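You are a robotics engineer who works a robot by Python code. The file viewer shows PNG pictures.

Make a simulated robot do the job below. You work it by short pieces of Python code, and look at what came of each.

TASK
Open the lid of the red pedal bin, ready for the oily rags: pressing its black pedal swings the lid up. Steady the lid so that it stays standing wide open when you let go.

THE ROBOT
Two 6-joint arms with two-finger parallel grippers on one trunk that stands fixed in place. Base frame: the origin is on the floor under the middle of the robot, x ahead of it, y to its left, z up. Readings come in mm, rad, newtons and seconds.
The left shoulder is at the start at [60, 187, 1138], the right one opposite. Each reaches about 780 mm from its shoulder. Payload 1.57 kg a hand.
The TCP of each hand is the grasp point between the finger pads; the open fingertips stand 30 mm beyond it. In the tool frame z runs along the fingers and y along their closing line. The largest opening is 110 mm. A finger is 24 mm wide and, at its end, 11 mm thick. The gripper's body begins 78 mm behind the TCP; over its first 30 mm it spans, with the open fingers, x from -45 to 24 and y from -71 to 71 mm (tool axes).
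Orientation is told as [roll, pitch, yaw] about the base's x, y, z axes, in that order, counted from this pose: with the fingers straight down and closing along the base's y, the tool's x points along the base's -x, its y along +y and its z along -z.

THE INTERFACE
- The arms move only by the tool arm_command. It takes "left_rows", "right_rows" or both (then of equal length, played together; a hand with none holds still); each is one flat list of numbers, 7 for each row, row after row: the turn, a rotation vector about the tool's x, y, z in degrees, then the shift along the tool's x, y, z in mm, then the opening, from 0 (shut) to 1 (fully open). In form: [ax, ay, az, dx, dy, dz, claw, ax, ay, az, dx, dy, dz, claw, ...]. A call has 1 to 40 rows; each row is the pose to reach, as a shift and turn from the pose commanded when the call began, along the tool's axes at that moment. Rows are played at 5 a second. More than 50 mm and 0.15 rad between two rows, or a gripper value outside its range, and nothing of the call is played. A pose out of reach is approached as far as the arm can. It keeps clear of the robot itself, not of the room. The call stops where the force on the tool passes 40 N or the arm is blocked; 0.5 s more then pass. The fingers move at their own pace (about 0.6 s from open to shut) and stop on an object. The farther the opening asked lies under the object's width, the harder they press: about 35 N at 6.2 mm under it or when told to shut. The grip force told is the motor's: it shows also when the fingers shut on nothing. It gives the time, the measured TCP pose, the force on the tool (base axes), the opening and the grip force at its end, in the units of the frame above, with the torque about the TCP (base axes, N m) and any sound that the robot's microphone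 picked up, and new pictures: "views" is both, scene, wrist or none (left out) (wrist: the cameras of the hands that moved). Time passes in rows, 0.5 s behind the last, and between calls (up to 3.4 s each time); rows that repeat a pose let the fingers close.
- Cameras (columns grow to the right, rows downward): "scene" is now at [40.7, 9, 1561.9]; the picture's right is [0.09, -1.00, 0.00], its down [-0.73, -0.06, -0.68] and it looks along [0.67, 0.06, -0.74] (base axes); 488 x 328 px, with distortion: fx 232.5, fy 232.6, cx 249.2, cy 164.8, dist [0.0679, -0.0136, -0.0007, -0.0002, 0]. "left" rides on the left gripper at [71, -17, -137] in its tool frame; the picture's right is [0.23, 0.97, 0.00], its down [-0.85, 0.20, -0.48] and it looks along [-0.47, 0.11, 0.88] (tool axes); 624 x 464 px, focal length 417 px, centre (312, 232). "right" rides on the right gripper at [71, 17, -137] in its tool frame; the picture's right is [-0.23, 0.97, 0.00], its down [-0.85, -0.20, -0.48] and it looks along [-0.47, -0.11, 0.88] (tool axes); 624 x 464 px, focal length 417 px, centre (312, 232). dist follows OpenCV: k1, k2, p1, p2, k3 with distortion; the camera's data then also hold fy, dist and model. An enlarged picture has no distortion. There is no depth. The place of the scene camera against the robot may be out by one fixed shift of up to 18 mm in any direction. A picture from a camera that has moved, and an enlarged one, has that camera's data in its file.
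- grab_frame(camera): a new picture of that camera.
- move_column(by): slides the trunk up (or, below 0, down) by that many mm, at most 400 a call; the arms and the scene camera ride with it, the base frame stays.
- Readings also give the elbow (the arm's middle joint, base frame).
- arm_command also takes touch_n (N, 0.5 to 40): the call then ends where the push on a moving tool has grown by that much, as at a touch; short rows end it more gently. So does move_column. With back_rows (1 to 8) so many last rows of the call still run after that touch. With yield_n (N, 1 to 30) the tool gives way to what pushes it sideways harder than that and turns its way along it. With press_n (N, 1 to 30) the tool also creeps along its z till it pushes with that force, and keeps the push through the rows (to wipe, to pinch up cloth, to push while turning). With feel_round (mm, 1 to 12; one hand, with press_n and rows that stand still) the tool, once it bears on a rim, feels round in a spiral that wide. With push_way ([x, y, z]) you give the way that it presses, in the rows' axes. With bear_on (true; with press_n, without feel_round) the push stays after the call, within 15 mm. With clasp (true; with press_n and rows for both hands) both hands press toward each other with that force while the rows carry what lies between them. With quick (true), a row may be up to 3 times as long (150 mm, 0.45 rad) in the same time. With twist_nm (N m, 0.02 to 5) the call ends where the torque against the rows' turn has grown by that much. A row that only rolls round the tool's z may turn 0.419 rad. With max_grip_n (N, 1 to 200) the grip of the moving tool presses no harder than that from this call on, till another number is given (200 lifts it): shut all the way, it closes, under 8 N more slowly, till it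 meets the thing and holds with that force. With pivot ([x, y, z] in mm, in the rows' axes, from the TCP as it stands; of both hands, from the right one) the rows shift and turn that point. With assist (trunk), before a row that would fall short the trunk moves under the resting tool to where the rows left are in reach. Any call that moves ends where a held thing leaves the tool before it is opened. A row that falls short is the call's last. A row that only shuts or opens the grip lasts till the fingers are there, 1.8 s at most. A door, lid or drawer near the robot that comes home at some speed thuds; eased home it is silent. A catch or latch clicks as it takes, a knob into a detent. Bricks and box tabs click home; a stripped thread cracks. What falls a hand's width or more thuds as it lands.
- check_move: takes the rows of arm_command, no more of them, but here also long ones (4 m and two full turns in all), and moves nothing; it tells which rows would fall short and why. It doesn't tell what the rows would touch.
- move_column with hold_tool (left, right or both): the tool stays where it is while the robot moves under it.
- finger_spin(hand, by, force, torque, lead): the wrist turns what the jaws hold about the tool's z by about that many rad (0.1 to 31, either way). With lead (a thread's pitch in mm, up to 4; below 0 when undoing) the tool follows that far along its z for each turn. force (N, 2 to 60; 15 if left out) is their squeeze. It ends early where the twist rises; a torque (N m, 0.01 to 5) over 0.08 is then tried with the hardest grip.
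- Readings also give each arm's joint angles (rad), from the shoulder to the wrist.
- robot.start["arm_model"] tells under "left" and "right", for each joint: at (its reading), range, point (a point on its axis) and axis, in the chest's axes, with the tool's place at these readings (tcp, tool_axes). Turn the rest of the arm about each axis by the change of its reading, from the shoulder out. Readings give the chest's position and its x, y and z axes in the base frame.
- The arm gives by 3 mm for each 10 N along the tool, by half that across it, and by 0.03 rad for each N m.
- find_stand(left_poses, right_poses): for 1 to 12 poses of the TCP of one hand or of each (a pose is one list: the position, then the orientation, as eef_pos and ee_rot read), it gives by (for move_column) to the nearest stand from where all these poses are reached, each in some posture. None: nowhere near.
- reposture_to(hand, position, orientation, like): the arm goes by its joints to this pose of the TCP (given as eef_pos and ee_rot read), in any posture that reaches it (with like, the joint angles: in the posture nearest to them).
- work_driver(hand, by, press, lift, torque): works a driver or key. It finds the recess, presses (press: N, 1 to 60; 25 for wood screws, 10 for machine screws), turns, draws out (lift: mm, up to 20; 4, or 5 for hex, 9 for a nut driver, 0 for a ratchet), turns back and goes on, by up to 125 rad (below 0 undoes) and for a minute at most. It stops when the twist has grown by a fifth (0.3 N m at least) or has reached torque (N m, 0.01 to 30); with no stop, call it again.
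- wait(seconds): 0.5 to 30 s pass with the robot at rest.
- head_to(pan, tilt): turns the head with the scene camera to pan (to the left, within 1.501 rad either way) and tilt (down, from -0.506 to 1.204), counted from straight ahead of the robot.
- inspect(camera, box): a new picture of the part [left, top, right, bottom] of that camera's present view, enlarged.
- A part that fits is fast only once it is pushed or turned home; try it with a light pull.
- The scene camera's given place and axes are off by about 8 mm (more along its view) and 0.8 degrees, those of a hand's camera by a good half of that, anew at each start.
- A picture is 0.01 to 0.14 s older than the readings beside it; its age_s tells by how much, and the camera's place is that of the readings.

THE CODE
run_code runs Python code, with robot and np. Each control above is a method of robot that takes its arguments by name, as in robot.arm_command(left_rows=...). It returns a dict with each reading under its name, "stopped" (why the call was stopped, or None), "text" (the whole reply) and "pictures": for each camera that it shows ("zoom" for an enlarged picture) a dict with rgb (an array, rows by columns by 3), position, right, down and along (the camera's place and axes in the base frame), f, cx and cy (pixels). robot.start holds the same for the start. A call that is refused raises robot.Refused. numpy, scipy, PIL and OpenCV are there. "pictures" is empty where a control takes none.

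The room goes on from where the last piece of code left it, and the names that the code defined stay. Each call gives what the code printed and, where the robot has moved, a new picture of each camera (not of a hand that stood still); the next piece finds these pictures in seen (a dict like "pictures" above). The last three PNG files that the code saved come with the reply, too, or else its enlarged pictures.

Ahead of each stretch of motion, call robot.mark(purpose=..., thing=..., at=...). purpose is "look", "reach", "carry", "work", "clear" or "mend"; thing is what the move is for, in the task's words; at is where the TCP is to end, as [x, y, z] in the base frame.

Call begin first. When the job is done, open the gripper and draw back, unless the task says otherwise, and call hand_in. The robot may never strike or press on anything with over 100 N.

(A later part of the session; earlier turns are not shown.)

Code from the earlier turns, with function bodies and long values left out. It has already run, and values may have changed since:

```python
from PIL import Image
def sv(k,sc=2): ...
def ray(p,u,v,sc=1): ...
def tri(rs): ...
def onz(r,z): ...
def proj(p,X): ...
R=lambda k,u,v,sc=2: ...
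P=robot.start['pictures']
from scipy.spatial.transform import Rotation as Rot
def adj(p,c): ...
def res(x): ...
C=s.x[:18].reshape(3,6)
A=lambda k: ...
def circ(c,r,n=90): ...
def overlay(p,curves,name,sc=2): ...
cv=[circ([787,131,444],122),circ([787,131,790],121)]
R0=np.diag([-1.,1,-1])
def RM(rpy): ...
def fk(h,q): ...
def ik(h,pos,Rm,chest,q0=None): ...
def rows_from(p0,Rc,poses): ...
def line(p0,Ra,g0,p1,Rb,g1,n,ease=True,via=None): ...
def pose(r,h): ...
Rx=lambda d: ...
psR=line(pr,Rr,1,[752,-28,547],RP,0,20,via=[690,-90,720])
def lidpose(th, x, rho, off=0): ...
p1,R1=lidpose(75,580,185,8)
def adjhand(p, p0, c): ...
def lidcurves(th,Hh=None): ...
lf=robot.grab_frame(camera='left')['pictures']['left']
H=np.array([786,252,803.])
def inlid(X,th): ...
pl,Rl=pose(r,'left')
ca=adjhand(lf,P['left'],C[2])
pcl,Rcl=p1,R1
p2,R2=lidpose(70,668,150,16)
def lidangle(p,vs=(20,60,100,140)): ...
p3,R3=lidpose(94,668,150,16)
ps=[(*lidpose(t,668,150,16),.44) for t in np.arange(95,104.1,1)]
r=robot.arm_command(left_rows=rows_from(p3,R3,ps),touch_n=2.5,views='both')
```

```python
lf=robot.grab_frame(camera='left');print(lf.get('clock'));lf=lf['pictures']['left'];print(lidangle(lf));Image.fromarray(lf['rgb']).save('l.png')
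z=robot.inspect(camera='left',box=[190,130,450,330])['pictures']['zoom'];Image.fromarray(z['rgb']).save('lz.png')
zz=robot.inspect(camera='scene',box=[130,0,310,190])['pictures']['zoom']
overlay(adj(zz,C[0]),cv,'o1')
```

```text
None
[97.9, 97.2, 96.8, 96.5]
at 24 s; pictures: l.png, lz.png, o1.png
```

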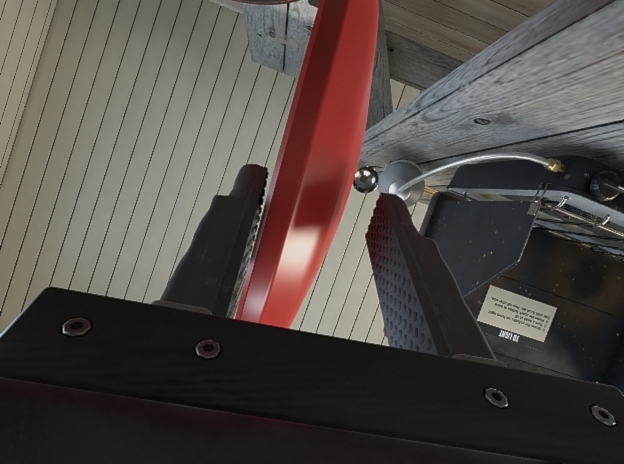

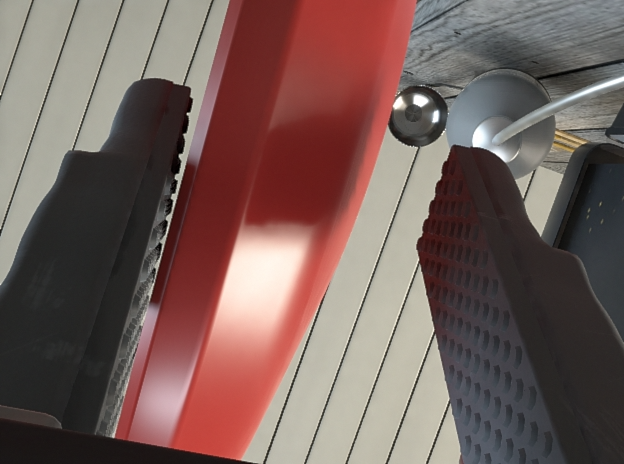

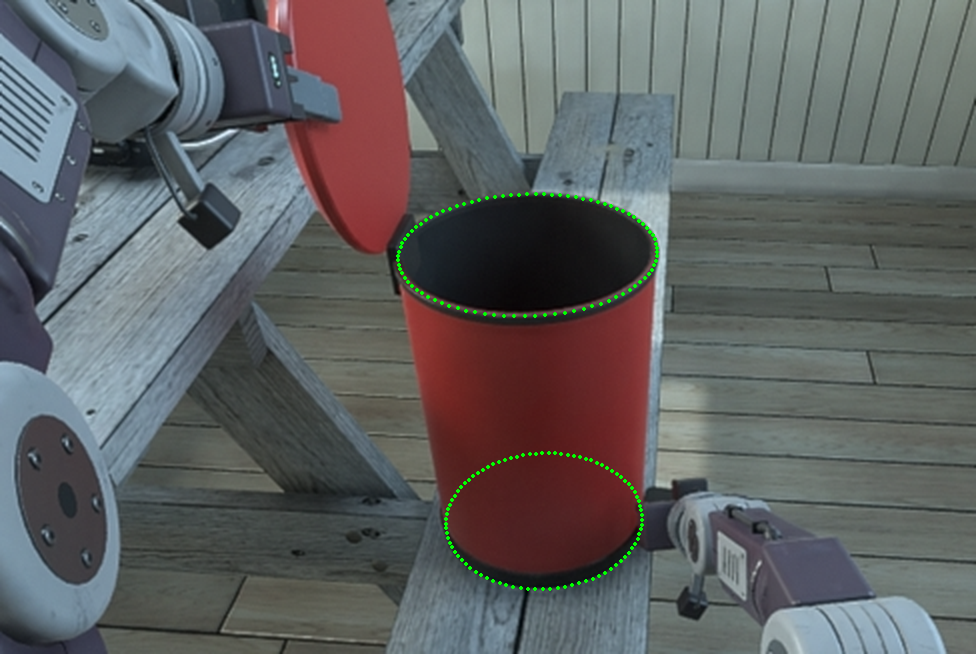

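```python
p4,R4=lidpose(97.5,668,150,16);print(p4,Rot.from_matrix(R4@R0).as_euler('xyz'))
ps=[(*lidpose(t,668,150,16),.44) for t in np.arange(98.5,107.6,1)]
robot.mark(purpose='work',thing='lid of the red pedal bin',at=[float(v) for v in ps[-1][0]])
r=robot.arm_command(left_rows=rows_from(p4,R4,ps),touch_n=4,views='both');print(r['text'])
print(lidangle(r['pictures']['left']))
zz=robot.inspect(camera='scene',box=[130,0,310,190])['pictures']['zoom']
overlay(adj(zz,C[0]),cv,'o1')
```

```text
[668.     287.442  949.6283] [-0.313  -1.1331  0.2852]
clock: 24.8
left_eef_pos: [668.8, 286.9, 951.9]
left_ee_rot: [-0.388, -1.121, 0.355]
left_contact_force: [-0.4, 0.4, -0.3]
left_ft_torque: [-0.03, 0.0, -0.01]
left_grip_width: 47.9
left_grip_force: 0.0
left_joint angles: [0.29, 0.461, 0.0, 0.963, 0.557, 0.66, -0.428]
left_elbow: [209.3, 232.4, 979.2]
right_eef_pos: [751.4, -26.9, 493.9]
right_ee_rot: [0.004, -0.911, 0.227]
right_contact_force: [-0.2, -0.3, 0.9]
right_ft_torque: [0.0, -0.03, 0.04]
right_grip_width: 0.1
right_grip_force: 27.2
right_joint angles: [-0.227, 1.401, 0.0, 0.747, 0.023, 0.08, -0.021]
right_elbow: [344.1, -123.1, 752.9]
left joints allow a turn about the tool's z of: [2.443, -3.316]
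trunk travel left (down, up): [-267.0, 723.0]
chest position: [0.9, -0.4, 738.6]
chest axes: [[1.0, 0.0002, -0.002], [-0.0002, 1.0, -0.0006], [0.002, 0.0007, 1.0]]
head pan, tilt: [0.087, 0.826]
stopped in row 3 (left hand): the force on the tool changed by as much as was asked; the commanded pose now lies on the row's line, as far along as the tool got
[99.0, 97.9, 97.4, 97.0]
at 25 s; pictures: scene, left, o1.png
```

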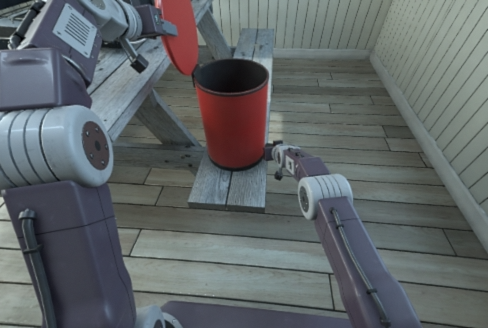

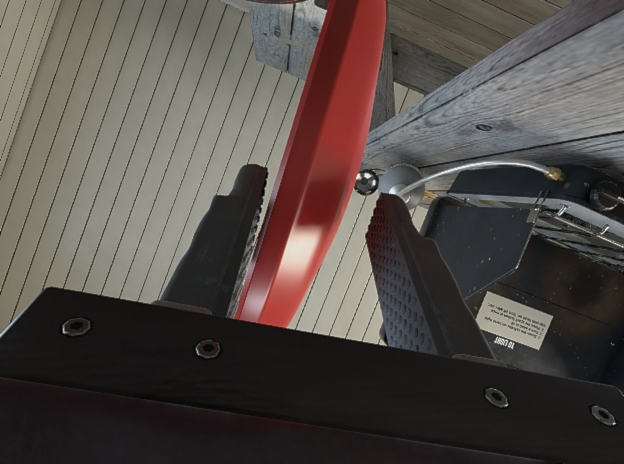

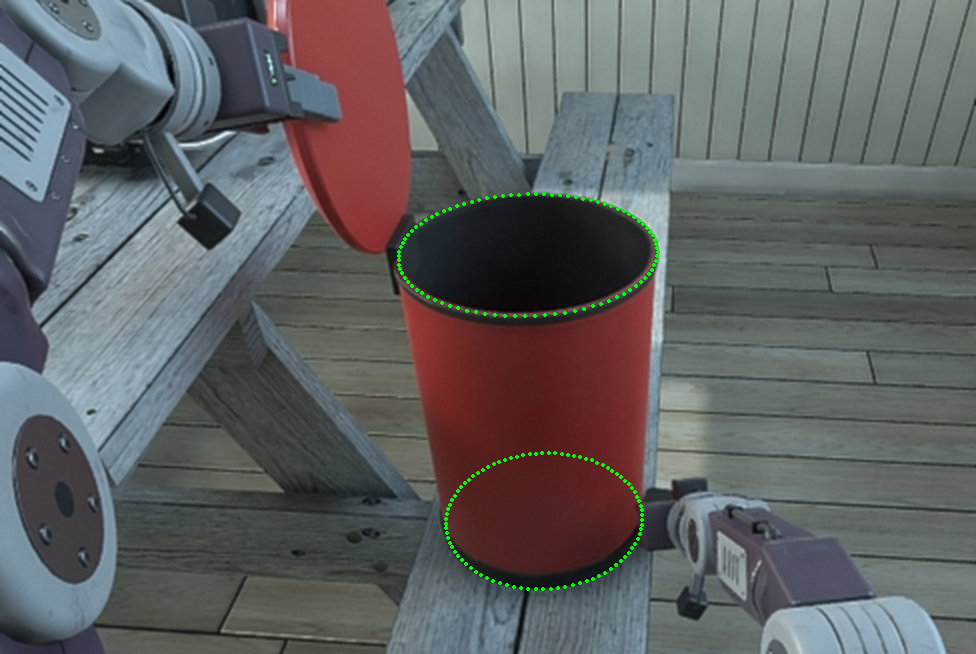

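```python
pr,Rr=pose(r,'right')
end=np.array([615,-110,640.])
robot.mark(purpose='clear',thing='black pedal of the red pedal bin',at=[float(v) for v in end])
ps=[(pr+[0,0,d],Rr,0) for d in (3,8,14,20,26,33,42)]
a=ps[-1][0];via=a+[-10,-10,60]
for s_ in (.1,.22,.36,.5,.64,.77,.88,.96,1):
    ps.append(((1-s_)**2*a+2*s_*(1-s_)*via+s_*s_*end,Rr,float(np.clip((s_-.5)*2,0,1))))
rows=rows_from(pr,Rr,ps);t=robot.check_move(right_rows=rows)['text'];print(t)
if 'every row' in t:
    r=robot.arm_command(right_rows=rows,views='both');print(r['text'])
    lf=robot.grab_frame(camera='left')['pictures']['left'];print(lidangle(lf));Image.fromarray(lf['rgb']).save('l.png')
```

```text
right hand would fall short: row 11 (row 11: the arm can't take that pose from this posture; short by 9.0 mm and 0.0 rad; another posture of the arm reaches the last pose; with assist the robot looks for a place from which the rows are in reach)
at 25 s; pictures: scene
```

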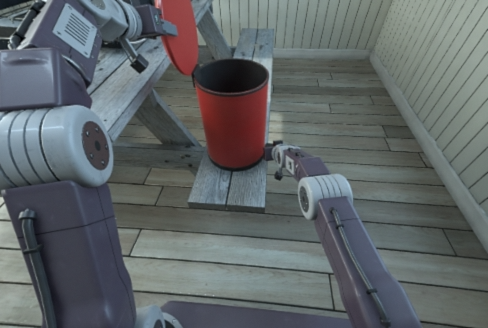

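```python
ps=[(pr+[0,0,d],Rr,0) for d in (3,8,14,20,26,33,42,52)]
back=[psR[i] for i in (17,16,15,14,13,12,11,10)]
ps+=[(p,Rm,g) for (p,Rm,_),g in zip(back,(0,0,0,.15,.35,.6,.85,1))]
rows=rows_from(pr,Rr,ps);t=robot.check_move(right_rows=rows)['text'];print(t,ps[-1][0])
if 'every row' in t:
    robot.mark(purpose='clear',thing='black pedal of the red pedal bin',at=[float(v) for v in psR[8][0]])
    ps+=[(psR[i][0],psR[i][1],1) for i in (9,8)]
    r=robot.arm_command(right_rows=rows_from(pr,Rr,ps),views='both');print(r['text'])
    lf=robot.grab_frame(camera='left')['pictures']['left'];print(lidangle(lf));Image.fromarray(lf['rgb']).save('l.png')
```

```text
every row is in reach [665.0795 -85.3534 684.7178]
clock: 29.0
left_eef_pos: [668.4, 288.0, 950.5]
left_ee_rot: [-0.409, -1.118, 0.372]
left_contact_force: [0.2, 0.8, 0.1]
left_ft_torque: [0.01, -0.01, 0.0]
left_grip_width: 47.9
left_grip_force: 0.2
left_joint angles: [0.293, 0.464, 0.0, 0.958, 0.567, 0.665, -0.428]
left_elbow: [209.5, 233.1, 977.4]
right_eef_pos: [614.0, -107.3, 730.7]
right_ee_rot: [0.031, -0.387, 0.08]
right_contact_force: [-0.1, 0.5, -0.2]
right_ft_torque: [0.05, 0.01, -0.01]
right_grip_width: 110.0
right_grip_force: 0.1
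right_joint angles: [-0.138, 0.728, 0.0, 0.867, 0.012, 1.157, 0.047]
right_elbow: [273.1, -155.7, 929.8]
right joints allow a turn about the tool's z of: [2.967, -2.967]
trunk travel left (down, up): [-267.0, 723.0]
chest position: [0.8, -0.5, 738.6]
chest axes: [[1.0, 0.0, -0.002], [0.0, 1.0, -0.0005], [0.002, 0.0005, 1.0]]
head pan, tilt: [0.087, 0.826]
[97.5, 96.9, 96.6, 96.4]
at 29 s; pictures: scene, right, l.png
```

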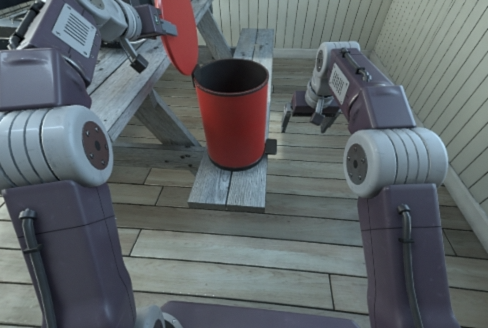

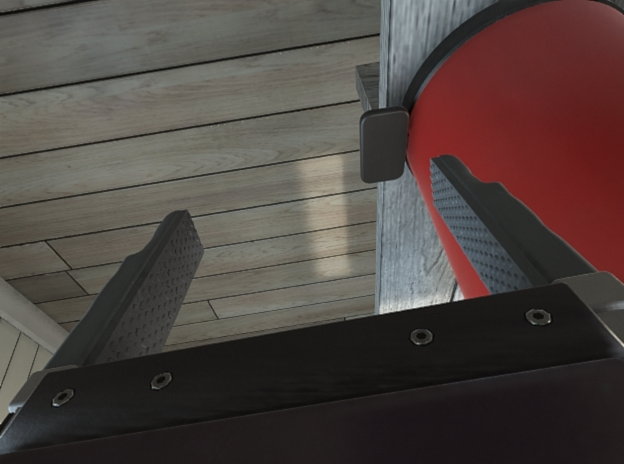

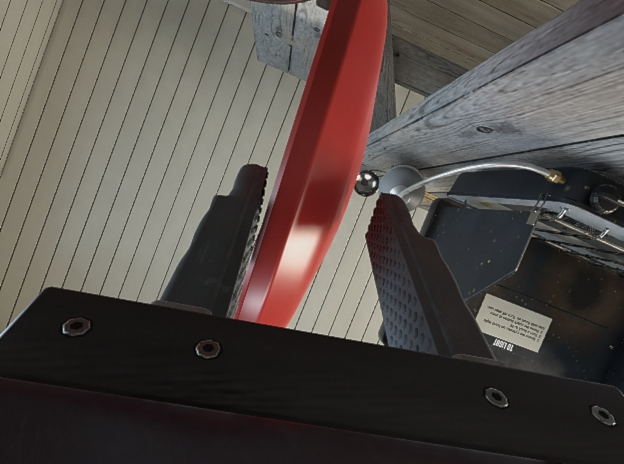

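```python
pl,Rl=pose(r,'left')
ps=[(pl+Rl@np.array([0,dy,-d]),Rl,g) for dy,d,g in [(-2,0,.6),(-4,4,.75),(-5,14,.9),(-5,32,1),(-5,56,1),(-5,82,1),(-5,108,1),(-5,130,1),(-5,144,1),(-5,150,1)]]
rows=rows_from(pl,Rl,ps);t=robot.check_move(left_rows=rows)['text'];print(t)
if 'every row' in t:
    robot.mark(purpose='clear',thing='lid of the red pedal bin',at=[float(v) for v in ps[-1][0]])
    r=robot.arm_command(left_rows=rows,views='both');print(r['text'])
```

```text
every row is in reach
clock: 31.3
left_eef_pos: [533.2, 292.6, 1012.2]
left_ee_rot: [-0.412, -1.116, 0.375]
left_contact_force: [0.2, -0.5, -0.1]
left_ft_torque: [0.0, 0.01, 0.0]
left_grip_width: 109.7
left_grip_force: 0.0
left_joint angles: [0.454, 0.016, 0.0, 1.34, 0.691, 0.813, -0.557]
left_elbow: [91.3, 205.1, 1023.6]
right_eef_pos: [614.0, -107.1, 730.7]
right_ee_rot: [0.031, -0.385, 0.082]
right_contact_force: [0.4, -0.5, -0.4]
right_ft_torque: [-0.01, 0.0, 0.01]
right_grip_width: 110.0
right_grip_force: 0.0
right_joint angles: [-0.138, 0.735, 0.0, 0.857, 0.01, 1.164, 0.049]
right_elbow: [274.8, -156.8, 928.5]
left joints allow a turn about the tool's z of: [2.443, -3.491]
trunk travel left (down, up): [-267.0, 723.0]
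chest position: [0.4, -0.6, 738.6]
chest axes: [[1.0, 0.0, -0.0014], [0.0, 1.0, -0.0005], [0.0014, 0.0005, 1.0]]
head pan, tilt: [0.087, 0.826]
at 31 s; pictures: scene, left
```

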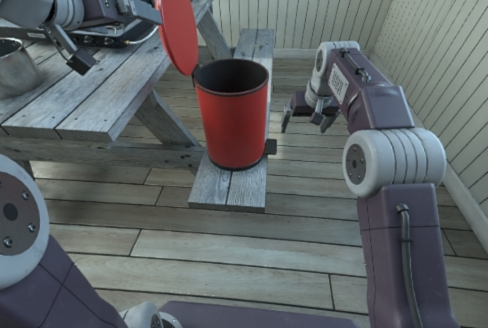

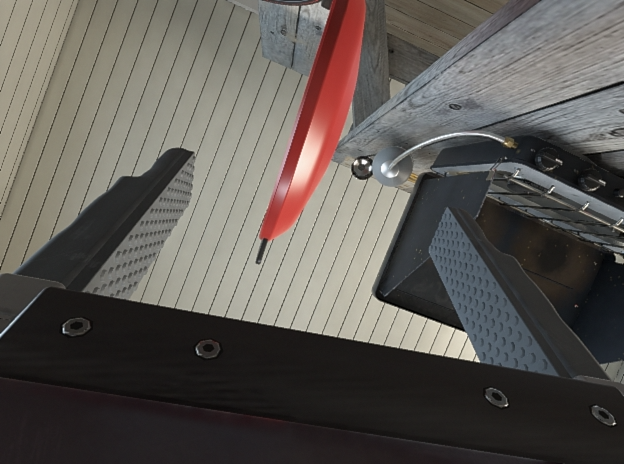

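```python
vs=(80,120,160,200)
print(lidangle(r['pictures']['left'],vs))
w=robot.wait(seconds=3);print(w['clock'],'heard' in w['text'])
lf=robot.grab_frame(camera='left')['pictures']['left'];print(lidangle(lf,vs))
zz=robot.inspect(camera='scene',box=[130,0,310,190])['pictures']['zoom']
overlay(adj(zz,C[0]),cv,'o1')
```

```text
[96.2, 96.4, 96.1, 95.3]
34.3 False
[96.5, 96.7, 96.4, 95.6]
at 34 s; pictures: scene, o1.png
```

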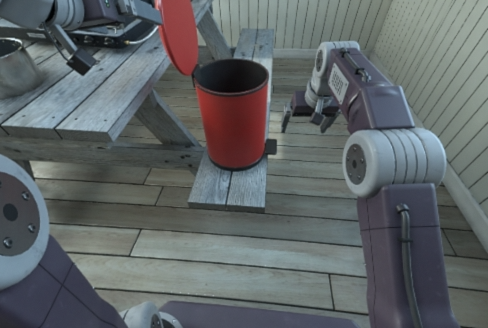

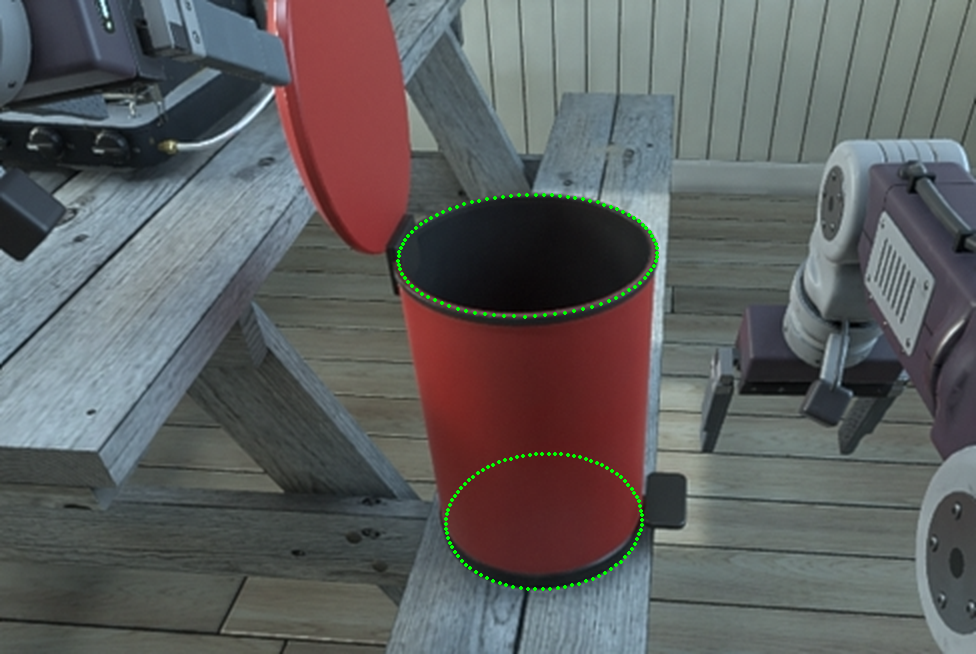

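Request:
hand_in()

```text
Handed in.
```

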